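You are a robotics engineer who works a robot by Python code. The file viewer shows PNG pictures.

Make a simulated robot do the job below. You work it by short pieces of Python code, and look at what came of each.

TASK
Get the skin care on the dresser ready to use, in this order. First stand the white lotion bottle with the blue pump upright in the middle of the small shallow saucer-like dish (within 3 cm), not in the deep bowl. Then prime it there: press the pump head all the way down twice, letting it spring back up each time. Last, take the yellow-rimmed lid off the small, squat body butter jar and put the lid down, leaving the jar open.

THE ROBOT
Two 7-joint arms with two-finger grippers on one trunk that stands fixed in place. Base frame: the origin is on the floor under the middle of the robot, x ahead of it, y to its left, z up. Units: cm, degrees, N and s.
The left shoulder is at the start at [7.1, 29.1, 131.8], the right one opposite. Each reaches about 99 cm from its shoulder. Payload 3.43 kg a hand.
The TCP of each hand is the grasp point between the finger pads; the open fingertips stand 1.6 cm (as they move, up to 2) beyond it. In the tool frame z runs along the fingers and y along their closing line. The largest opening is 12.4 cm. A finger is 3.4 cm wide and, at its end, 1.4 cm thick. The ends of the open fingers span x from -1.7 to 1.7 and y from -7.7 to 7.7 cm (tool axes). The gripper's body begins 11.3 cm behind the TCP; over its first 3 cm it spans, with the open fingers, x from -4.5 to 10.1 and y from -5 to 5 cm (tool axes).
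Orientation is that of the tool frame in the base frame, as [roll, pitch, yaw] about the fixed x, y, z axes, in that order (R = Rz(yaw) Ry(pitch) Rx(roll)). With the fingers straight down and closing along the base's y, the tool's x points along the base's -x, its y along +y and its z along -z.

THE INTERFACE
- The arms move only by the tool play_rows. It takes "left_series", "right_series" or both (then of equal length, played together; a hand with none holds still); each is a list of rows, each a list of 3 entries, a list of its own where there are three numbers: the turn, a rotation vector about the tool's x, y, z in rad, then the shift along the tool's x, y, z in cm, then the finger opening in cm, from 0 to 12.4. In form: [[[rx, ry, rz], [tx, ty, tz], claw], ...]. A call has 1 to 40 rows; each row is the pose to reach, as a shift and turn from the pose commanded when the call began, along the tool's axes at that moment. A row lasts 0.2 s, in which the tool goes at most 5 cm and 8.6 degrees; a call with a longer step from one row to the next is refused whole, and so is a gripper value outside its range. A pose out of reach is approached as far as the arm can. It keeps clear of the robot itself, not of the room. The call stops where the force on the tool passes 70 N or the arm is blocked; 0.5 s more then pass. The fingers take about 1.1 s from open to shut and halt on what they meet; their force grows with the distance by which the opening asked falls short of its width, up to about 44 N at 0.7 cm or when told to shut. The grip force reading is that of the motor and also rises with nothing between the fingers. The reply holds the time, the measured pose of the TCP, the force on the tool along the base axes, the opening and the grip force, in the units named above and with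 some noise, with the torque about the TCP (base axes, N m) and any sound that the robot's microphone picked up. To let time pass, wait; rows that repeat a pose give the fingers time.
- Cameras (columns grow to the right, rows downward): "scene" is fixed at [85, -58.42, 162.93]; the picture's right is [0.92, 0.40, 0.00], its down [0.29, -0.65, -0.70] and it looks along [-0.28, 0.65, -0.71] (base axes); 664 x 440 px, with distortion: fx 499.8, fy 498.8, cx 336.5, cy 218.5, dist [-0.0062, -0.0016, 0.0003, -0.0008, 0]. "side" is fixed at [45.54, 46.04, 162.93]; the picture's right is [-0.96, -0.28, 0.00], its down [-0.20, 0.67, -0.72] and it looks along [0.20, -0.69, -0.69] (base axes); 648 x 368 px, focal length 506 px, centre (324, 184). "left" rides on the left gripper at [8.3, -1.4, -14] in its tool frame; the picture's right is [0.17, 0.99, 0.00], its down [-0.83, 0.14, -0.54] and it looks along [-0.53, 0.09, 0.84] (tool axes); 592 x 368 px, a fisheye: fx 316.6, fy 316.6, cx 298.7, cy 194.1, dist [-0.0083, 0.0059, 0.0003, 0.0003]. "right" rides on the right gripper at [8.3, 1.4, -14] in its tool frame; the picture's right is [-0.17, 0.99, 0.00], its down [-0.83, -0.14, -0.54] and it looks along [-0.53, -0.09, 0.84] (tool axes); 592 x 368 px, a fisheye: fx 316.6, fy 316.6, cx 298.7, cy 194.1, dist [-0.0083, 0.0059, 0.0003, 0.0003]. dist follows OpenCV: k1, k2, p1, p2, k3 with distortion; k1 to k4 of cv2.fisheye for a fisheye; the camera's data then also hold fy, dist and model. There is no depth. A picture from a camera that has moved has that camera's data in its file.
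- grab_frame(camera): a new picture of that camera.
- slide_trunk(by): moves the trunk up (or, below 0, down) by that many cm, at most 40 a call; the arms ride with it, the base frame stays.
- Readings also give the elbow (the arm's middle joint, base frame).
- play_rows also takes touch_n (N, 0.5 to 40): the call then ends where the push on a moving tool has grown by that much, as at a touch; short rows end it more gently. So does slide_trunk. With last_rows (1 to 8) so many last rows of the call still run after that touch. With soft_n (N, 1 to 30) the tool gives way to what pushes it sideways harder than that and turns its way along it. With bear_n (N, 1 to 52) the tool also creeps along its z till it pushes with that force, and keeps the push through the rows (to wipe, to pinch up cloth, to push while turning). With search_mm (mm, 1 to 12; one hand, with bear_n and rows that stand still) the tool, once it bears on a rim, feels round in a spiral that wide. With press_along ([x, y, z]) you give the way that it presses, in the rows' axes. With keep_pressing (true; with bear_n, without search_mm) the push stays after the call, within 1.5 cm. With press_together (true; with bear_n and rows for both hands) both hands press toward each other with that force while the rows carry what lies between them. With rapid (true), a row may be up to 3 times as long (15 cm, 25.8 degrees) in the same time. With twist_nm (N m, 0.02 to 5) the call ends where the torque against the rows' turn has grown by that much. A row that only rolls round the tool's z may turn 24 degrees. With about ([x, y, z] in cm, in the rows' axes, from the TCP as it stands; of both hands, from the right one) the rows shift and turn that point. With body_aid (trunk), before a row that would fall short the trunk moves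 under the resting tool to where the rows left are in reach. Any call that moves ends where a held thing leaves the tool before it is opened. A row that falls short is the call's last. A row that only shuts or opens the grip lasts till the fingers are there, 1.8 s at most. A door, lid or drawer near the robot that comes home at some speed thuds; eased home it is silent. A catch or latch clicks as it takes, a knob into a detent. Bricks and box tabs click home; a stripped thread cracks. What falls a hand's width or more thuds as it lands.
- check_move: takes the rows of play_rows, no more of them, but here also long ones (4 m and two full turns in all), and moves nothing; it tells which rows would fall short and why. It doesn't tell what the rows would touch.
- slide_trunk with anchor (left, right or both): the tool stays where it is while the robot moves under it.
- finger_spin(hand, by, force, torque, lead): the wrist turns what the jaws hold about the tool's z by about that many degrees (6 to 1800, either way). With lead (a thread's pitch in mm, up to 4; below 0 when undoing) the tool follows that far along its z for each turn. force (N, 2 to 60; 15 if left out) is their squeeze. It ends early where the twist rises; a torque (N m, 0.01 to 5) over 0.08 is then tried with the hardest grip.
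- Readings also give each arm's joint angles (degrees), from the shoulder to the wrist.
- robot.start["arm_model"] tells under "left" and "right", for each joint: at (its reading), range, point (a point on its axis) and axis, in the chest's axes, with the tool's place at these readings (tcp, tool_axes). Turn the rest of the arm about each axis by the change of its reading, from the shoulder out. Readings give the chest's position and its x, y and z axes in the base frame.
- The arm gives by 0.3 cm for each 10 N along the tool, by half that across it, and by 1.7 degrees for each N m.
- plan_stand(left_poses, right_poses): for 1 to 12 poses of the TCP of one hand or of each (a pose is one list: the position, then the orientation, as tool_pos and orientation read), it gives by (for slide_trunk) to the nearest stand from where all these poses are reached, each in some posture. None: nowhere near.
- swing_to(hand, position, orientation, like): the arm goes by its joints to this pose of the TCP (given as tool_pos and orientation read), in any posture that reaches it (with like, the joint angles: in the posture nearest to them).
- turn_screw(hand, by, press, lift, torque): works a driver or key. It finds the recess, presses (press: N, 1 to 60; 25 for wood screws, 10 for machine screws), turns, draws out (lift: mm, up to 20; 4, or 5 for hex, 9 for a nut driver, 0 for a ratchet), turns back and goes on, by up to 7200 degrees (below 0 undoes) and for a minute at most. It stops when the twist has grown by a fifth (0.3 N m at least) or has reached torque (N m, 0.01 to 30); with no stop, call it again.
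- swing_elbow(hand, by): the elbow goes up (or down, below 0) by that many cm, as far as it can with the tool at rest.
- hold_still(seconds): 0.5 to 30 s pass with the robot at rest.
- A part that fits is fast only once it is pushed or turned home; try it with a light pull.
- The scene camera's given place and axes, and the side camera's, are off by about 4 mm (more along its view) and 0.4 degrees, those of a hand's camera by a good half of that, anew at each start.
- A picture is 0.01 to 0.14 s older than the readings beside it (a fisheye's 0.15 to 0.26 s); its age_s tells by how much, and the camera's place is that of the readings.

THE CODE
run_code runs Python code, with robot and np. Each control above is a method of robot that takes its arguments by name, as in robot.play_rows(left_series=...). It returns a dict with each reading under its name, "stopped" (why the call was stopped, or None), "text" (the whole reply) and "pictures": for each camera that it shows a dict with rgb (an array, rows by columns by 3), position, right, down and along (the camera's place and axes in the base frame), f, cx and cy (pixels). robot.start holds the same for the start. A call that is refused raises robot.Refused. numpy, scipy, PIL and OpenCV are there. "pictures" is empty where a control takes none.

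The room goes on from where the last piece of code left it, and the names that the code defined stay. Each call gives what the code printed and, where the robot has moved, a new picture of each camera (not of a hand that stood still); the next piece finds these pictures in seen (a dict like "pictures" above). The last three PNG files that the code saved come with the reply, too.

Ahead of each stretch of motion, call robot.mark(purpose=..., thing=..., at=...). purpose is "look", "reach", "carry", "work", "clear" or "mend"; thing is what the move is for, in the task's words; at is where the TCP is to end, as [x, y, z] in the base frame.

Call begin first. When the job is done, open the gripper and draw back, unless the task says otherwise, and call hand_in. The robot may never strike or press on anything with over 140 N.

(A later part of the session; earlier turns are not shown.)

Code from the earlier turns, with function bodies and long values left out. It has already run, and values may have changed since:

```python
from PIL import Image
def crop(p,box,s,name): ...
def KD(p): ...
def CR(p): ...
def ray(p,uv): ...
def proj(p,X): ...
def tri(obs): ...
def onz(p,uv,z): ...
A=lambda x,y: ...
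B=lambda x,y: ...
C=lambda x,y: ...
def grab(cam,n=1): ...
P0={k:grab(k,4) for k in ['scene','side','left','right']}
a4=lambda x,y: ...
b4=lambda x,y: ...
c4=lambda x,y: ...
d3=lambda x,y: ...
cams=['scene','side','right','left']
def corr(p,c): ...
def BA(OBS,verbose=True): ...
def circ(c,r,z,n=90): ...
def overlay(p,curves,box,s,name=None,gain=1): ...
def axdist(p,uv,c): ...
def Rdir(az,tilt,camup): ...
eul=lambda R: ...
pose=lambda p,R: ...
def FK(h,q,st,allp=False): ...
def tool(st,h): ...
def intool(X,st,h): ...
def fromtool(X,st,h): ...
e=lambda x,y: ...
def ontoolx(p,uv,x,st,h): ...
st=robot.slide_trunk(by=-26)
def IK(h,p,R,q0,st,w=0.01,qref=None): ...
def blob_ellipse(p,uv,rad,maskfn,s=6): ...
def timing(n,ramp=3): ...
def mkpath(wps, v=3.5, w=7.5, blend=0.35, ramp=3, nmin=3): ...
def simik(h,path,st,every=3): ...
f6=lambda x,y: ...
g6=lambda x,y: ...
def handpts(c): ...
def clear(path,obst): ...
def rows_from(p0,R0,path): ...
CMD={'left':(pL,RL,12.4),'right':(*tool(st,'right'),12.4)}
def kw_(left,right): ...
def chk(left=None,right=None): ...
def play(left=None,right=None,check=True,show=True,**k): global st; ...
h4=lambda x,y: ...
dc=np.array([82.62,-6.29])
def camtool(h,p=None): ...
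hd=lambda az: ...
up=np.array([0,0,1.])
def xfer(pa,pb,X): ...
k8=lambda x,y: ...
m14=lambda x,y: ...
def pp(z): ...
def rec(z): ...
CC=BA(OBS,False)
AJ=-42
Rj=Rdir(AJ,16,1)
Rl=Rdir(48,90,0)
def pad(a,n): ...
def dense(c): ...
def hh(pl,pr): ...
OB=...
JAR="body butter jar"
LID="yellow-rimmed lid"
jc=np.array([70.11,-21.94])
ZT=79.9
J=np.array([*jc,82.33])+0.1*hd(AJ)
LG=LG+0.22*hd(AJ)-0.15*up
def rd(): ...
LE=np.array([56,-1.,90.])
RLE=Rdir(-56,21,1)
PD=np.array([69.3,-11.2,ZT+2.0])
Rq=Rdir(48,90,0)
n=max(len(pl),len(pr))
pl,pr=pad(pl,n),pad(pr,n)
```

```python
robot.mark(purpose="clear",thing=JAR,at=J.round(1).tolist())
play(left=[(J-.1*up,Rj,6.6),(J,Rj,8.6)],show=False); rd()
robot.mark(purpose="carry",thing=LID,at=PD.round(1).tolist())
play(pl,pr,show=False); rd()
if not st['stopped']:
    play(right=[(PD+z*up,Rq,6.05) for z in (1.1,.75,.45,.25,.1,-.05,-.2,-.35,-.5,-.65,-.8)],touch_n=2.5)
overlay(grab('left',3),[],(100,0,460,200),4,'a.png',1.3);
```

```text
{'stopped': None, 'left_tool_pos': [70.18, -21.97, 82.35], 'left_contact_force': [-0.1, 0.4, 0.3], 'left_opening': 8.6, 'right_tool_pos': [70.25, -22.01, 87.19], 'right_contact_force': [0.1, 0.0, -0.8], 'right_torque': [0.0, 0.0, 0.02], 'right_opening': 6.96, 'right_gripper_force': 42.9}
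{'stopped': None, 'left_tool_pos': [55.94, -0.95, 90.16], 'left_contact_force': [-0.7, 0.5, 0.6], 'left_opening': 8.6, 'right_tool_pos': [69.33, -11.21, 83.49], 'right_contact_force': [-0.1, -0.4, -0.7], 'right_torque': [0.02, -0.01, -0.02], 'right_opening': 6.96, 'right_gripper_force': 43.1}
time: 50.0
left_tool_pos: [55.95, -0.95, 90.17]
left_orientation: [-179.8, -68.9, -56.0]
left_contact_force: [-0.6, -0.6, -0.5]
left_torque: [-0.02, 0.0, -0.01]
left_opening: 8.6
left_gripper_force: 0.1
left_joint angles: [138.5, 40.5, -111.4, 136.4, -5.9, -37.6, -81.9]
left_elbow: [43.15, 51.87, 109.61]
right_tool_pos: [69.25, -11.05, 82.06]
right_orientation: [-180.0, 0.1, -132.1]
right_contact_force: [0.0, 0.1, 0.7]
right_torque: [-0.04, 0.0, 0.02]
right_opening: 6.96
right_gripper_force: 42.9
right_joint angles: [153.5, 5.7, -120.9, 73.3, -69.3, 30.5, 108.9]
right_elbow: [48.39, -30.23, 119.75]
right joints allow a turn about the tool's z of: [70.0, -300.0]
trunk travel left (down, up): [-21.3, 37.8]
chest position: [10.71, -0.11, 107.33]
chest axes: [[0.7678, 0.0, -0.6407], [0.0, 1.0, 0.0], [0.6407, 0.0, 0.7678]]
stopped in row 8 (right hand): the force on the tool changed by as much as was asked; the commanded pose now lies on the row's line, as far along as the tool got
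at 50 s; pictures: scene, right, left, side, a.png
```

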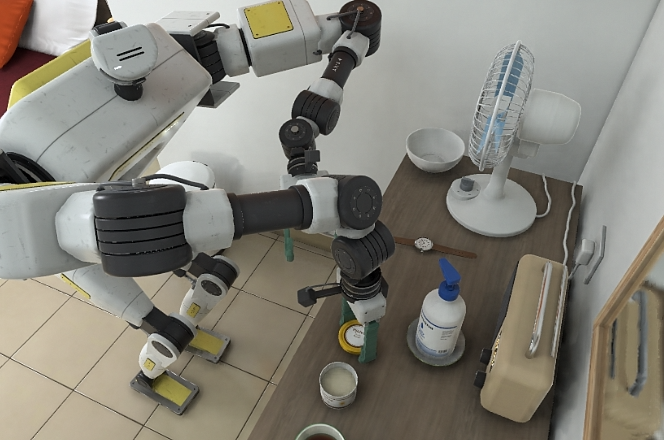

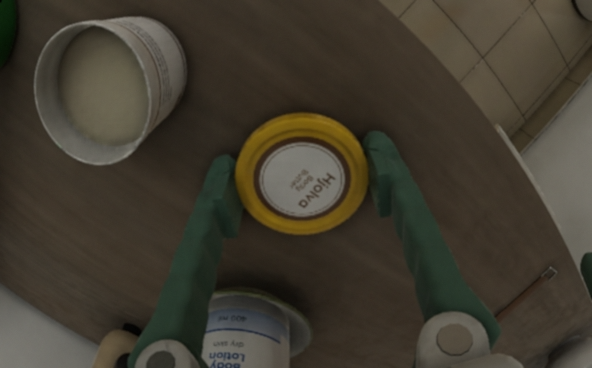

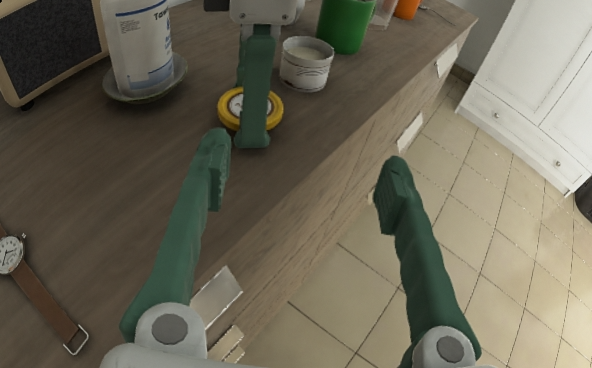

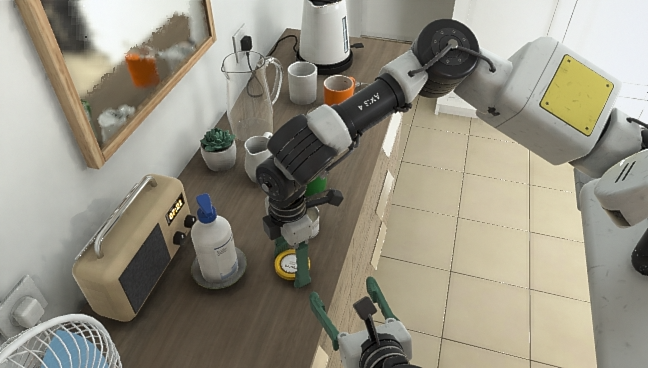

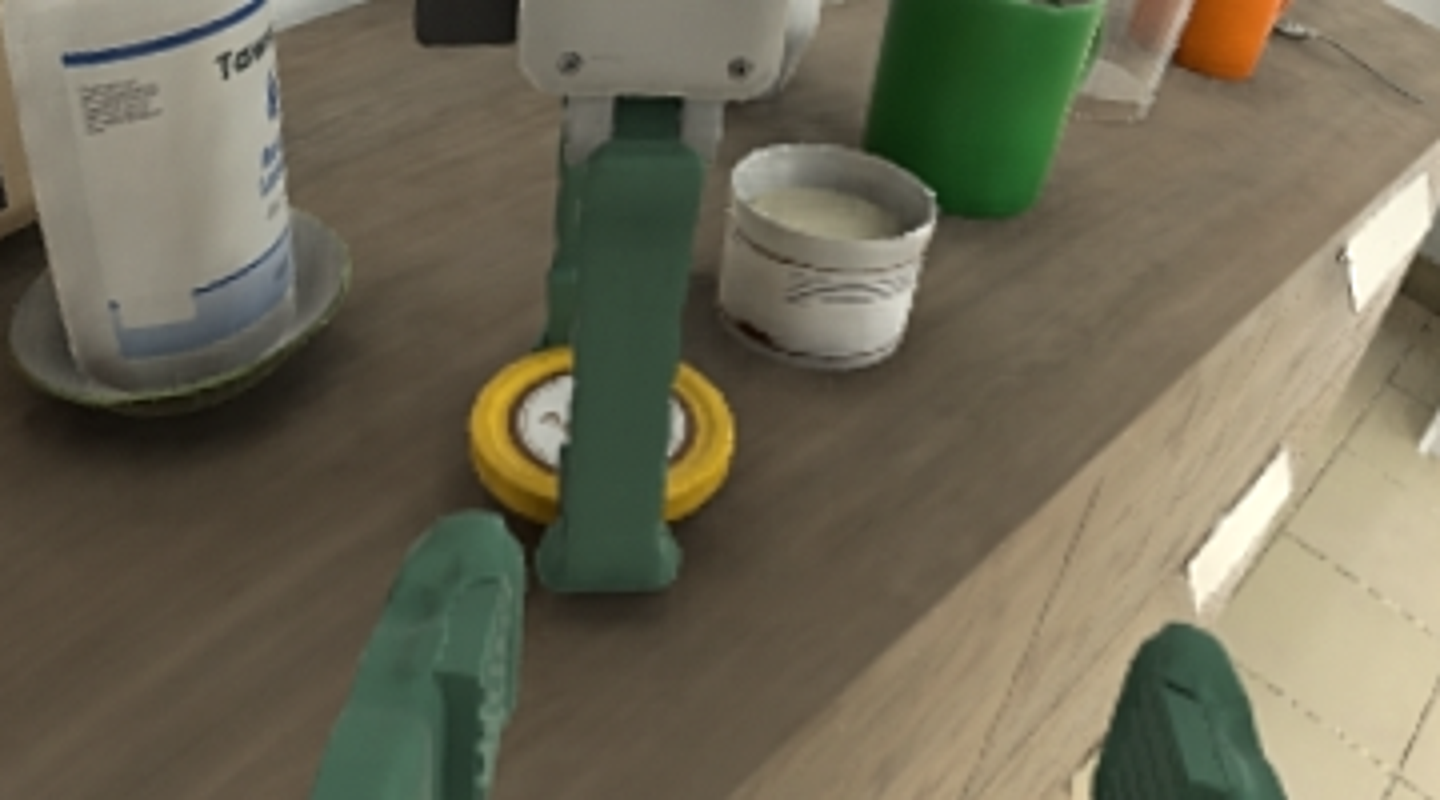

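```python
p0,R0,_=CMD['right']
RE=np.array([59.,-21,97.])
pr=mkpath([(p0+.1*up,R0,8.8),(p0+7*up,R0,9.6),(RE,Rdir(35,85,0),9.6)],v=3)
print(clear(pr,OB),min(hh([CMD['left']]*len(pr),pr)))
robot.mark(purpose="clear",thing=LID,at=RE.tolist())
play(right=[(p0,R0,7.4),(p0+.1*up,R0,8.2),(p0+.1*up,R0,8.8)]+pr)
F={k:corr(grab(k,3),CC[k]) for k in cams}
cur=[circ(dc,3.65,92.9),[[*dc,101.1]],circ(dc,5.45,82.15),circ(jc,3.2,84.8),circ(PD,3.55,80.8)]
overlay(F['scene'],cur,(290,230,510,440),5,'a.png')
d=np.abs(F['scene']['rgb'].astype(int)-P0['scene']['rgb']).clip(0,85)*3
d2=np.abs(F['side']['rgb'].astype(int)-P0['side']['rgb']).clip(0,85)*3
Image.fromarray(d.astype('uint8')).save('b.png'); Image.fromarray(d2.astype('uint8')).save('c.png')
```

```text
{'dresser': 1.0, 'bottle': 5.6, 'pump': 6.0, 'dish': 5.3, 'mug': 10.2, 'jar': 2.8} 7.7
time: 53.5
left_tool_pos: [55.96, -0.95, 90.18]
left_orientation: [-179.8, -68.9, -56.0]
left_contact_force: [-0.3, 0.4, 0.8]
left_torque: [0.03, -0.03, 0.0]
left_opening: 8.6
left_gripper_force: 0.0
left_joint angles: [138.5, 40.5, -111.3, 136.4, -6.0, -37.6, -81.9]
left_elbow: [43.15, 51.87, 109.61]
right_tool_pos: [59.1, -21.09, 97.06]
right_orientation: [179.9, 5.1, -144.7]
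right_contact_force: [0.0, -0.3, 0.1]
right_torque: [0.02, 0.01, -0.02]
right_opening: 9.6
right_gripper_force: 0.0
right_joint angles: [169.7, 29.8, -107.6, 103.0, -81.4, 31.1, 126.3]
right_elbow: [39.85, -45.32, 127.78]
right joints allow a turn about the tool's z of: [40.0, -290.0]
trunk travel left (down, up): [-21.3, 37.8]
chest position: [10.72, -0.11, 107.31]
chest axes: [[0.7676, -0.0001, -0.6409], [0.0001, 1.0, 0.0], [0.6409, 0.0, 0.7676]]
at 54 s; pictures: scene, right, side, a.png, b.png, c.png
```

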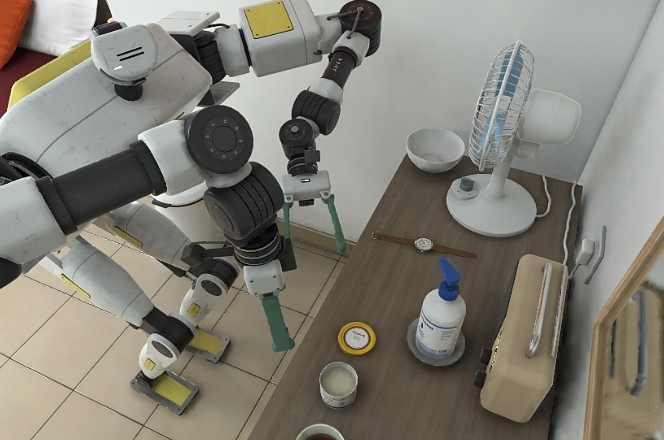

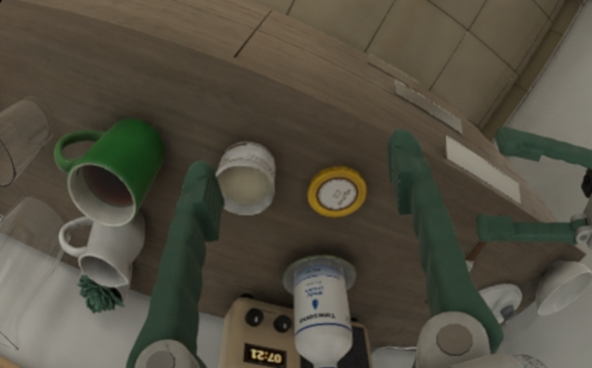

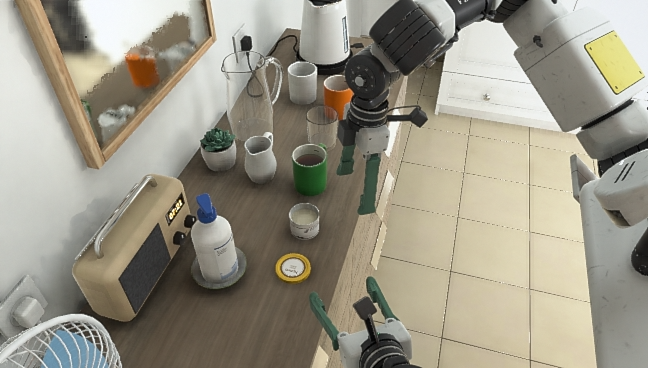

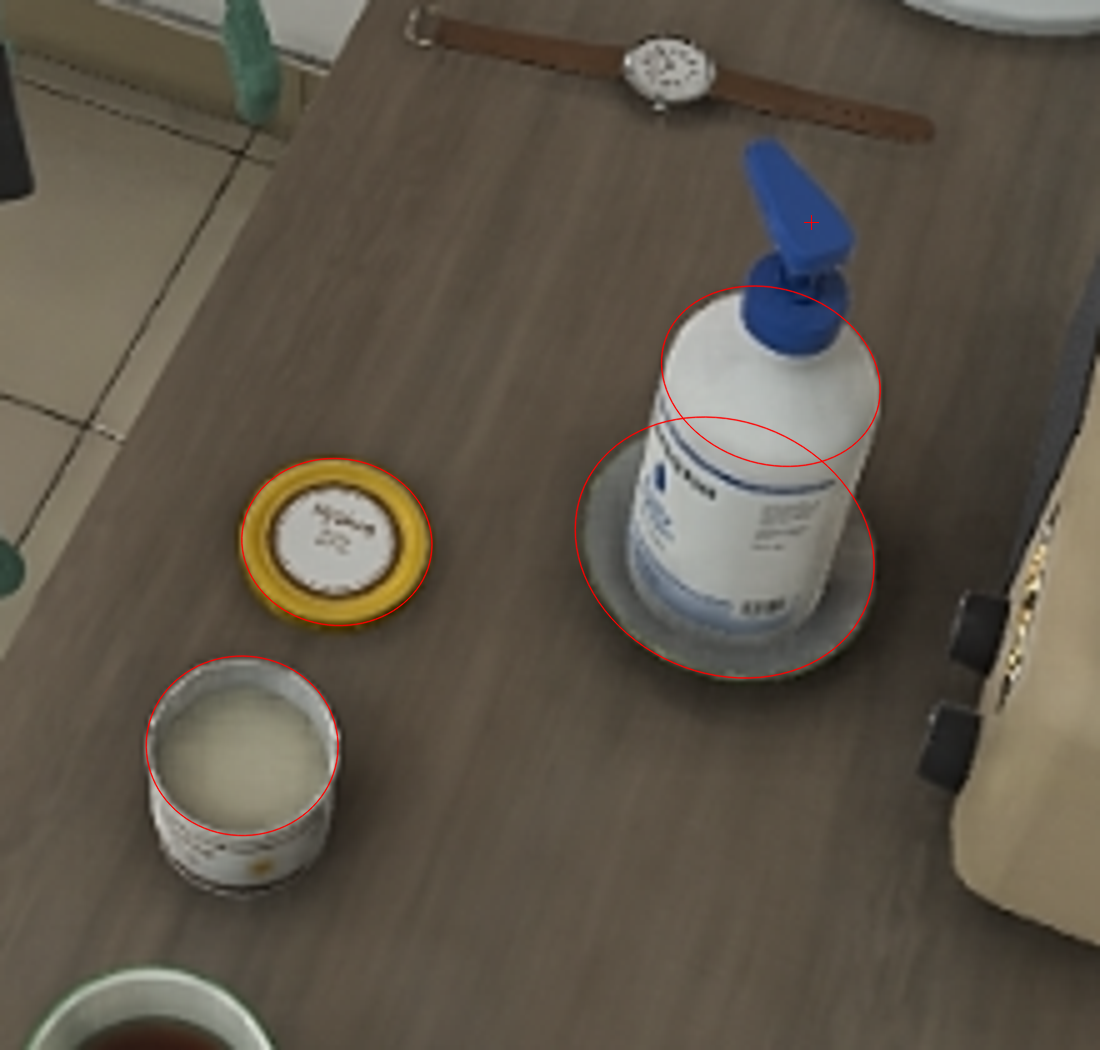

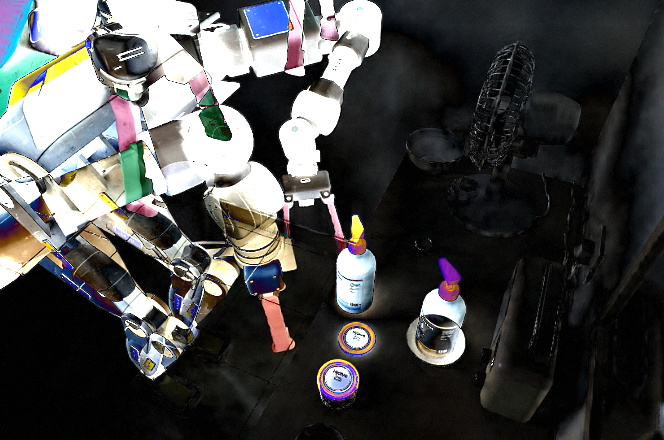

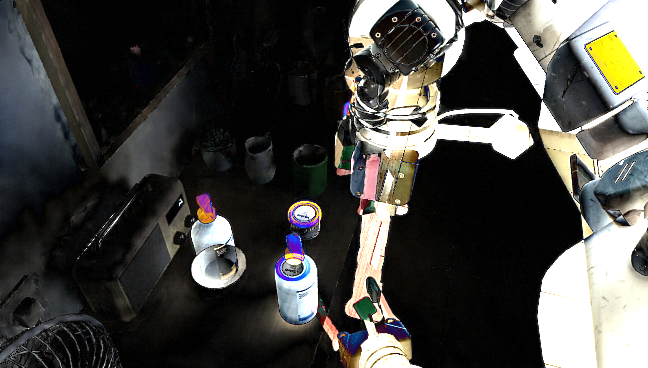

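Request:
hand_in()

```text
Handed in.
```

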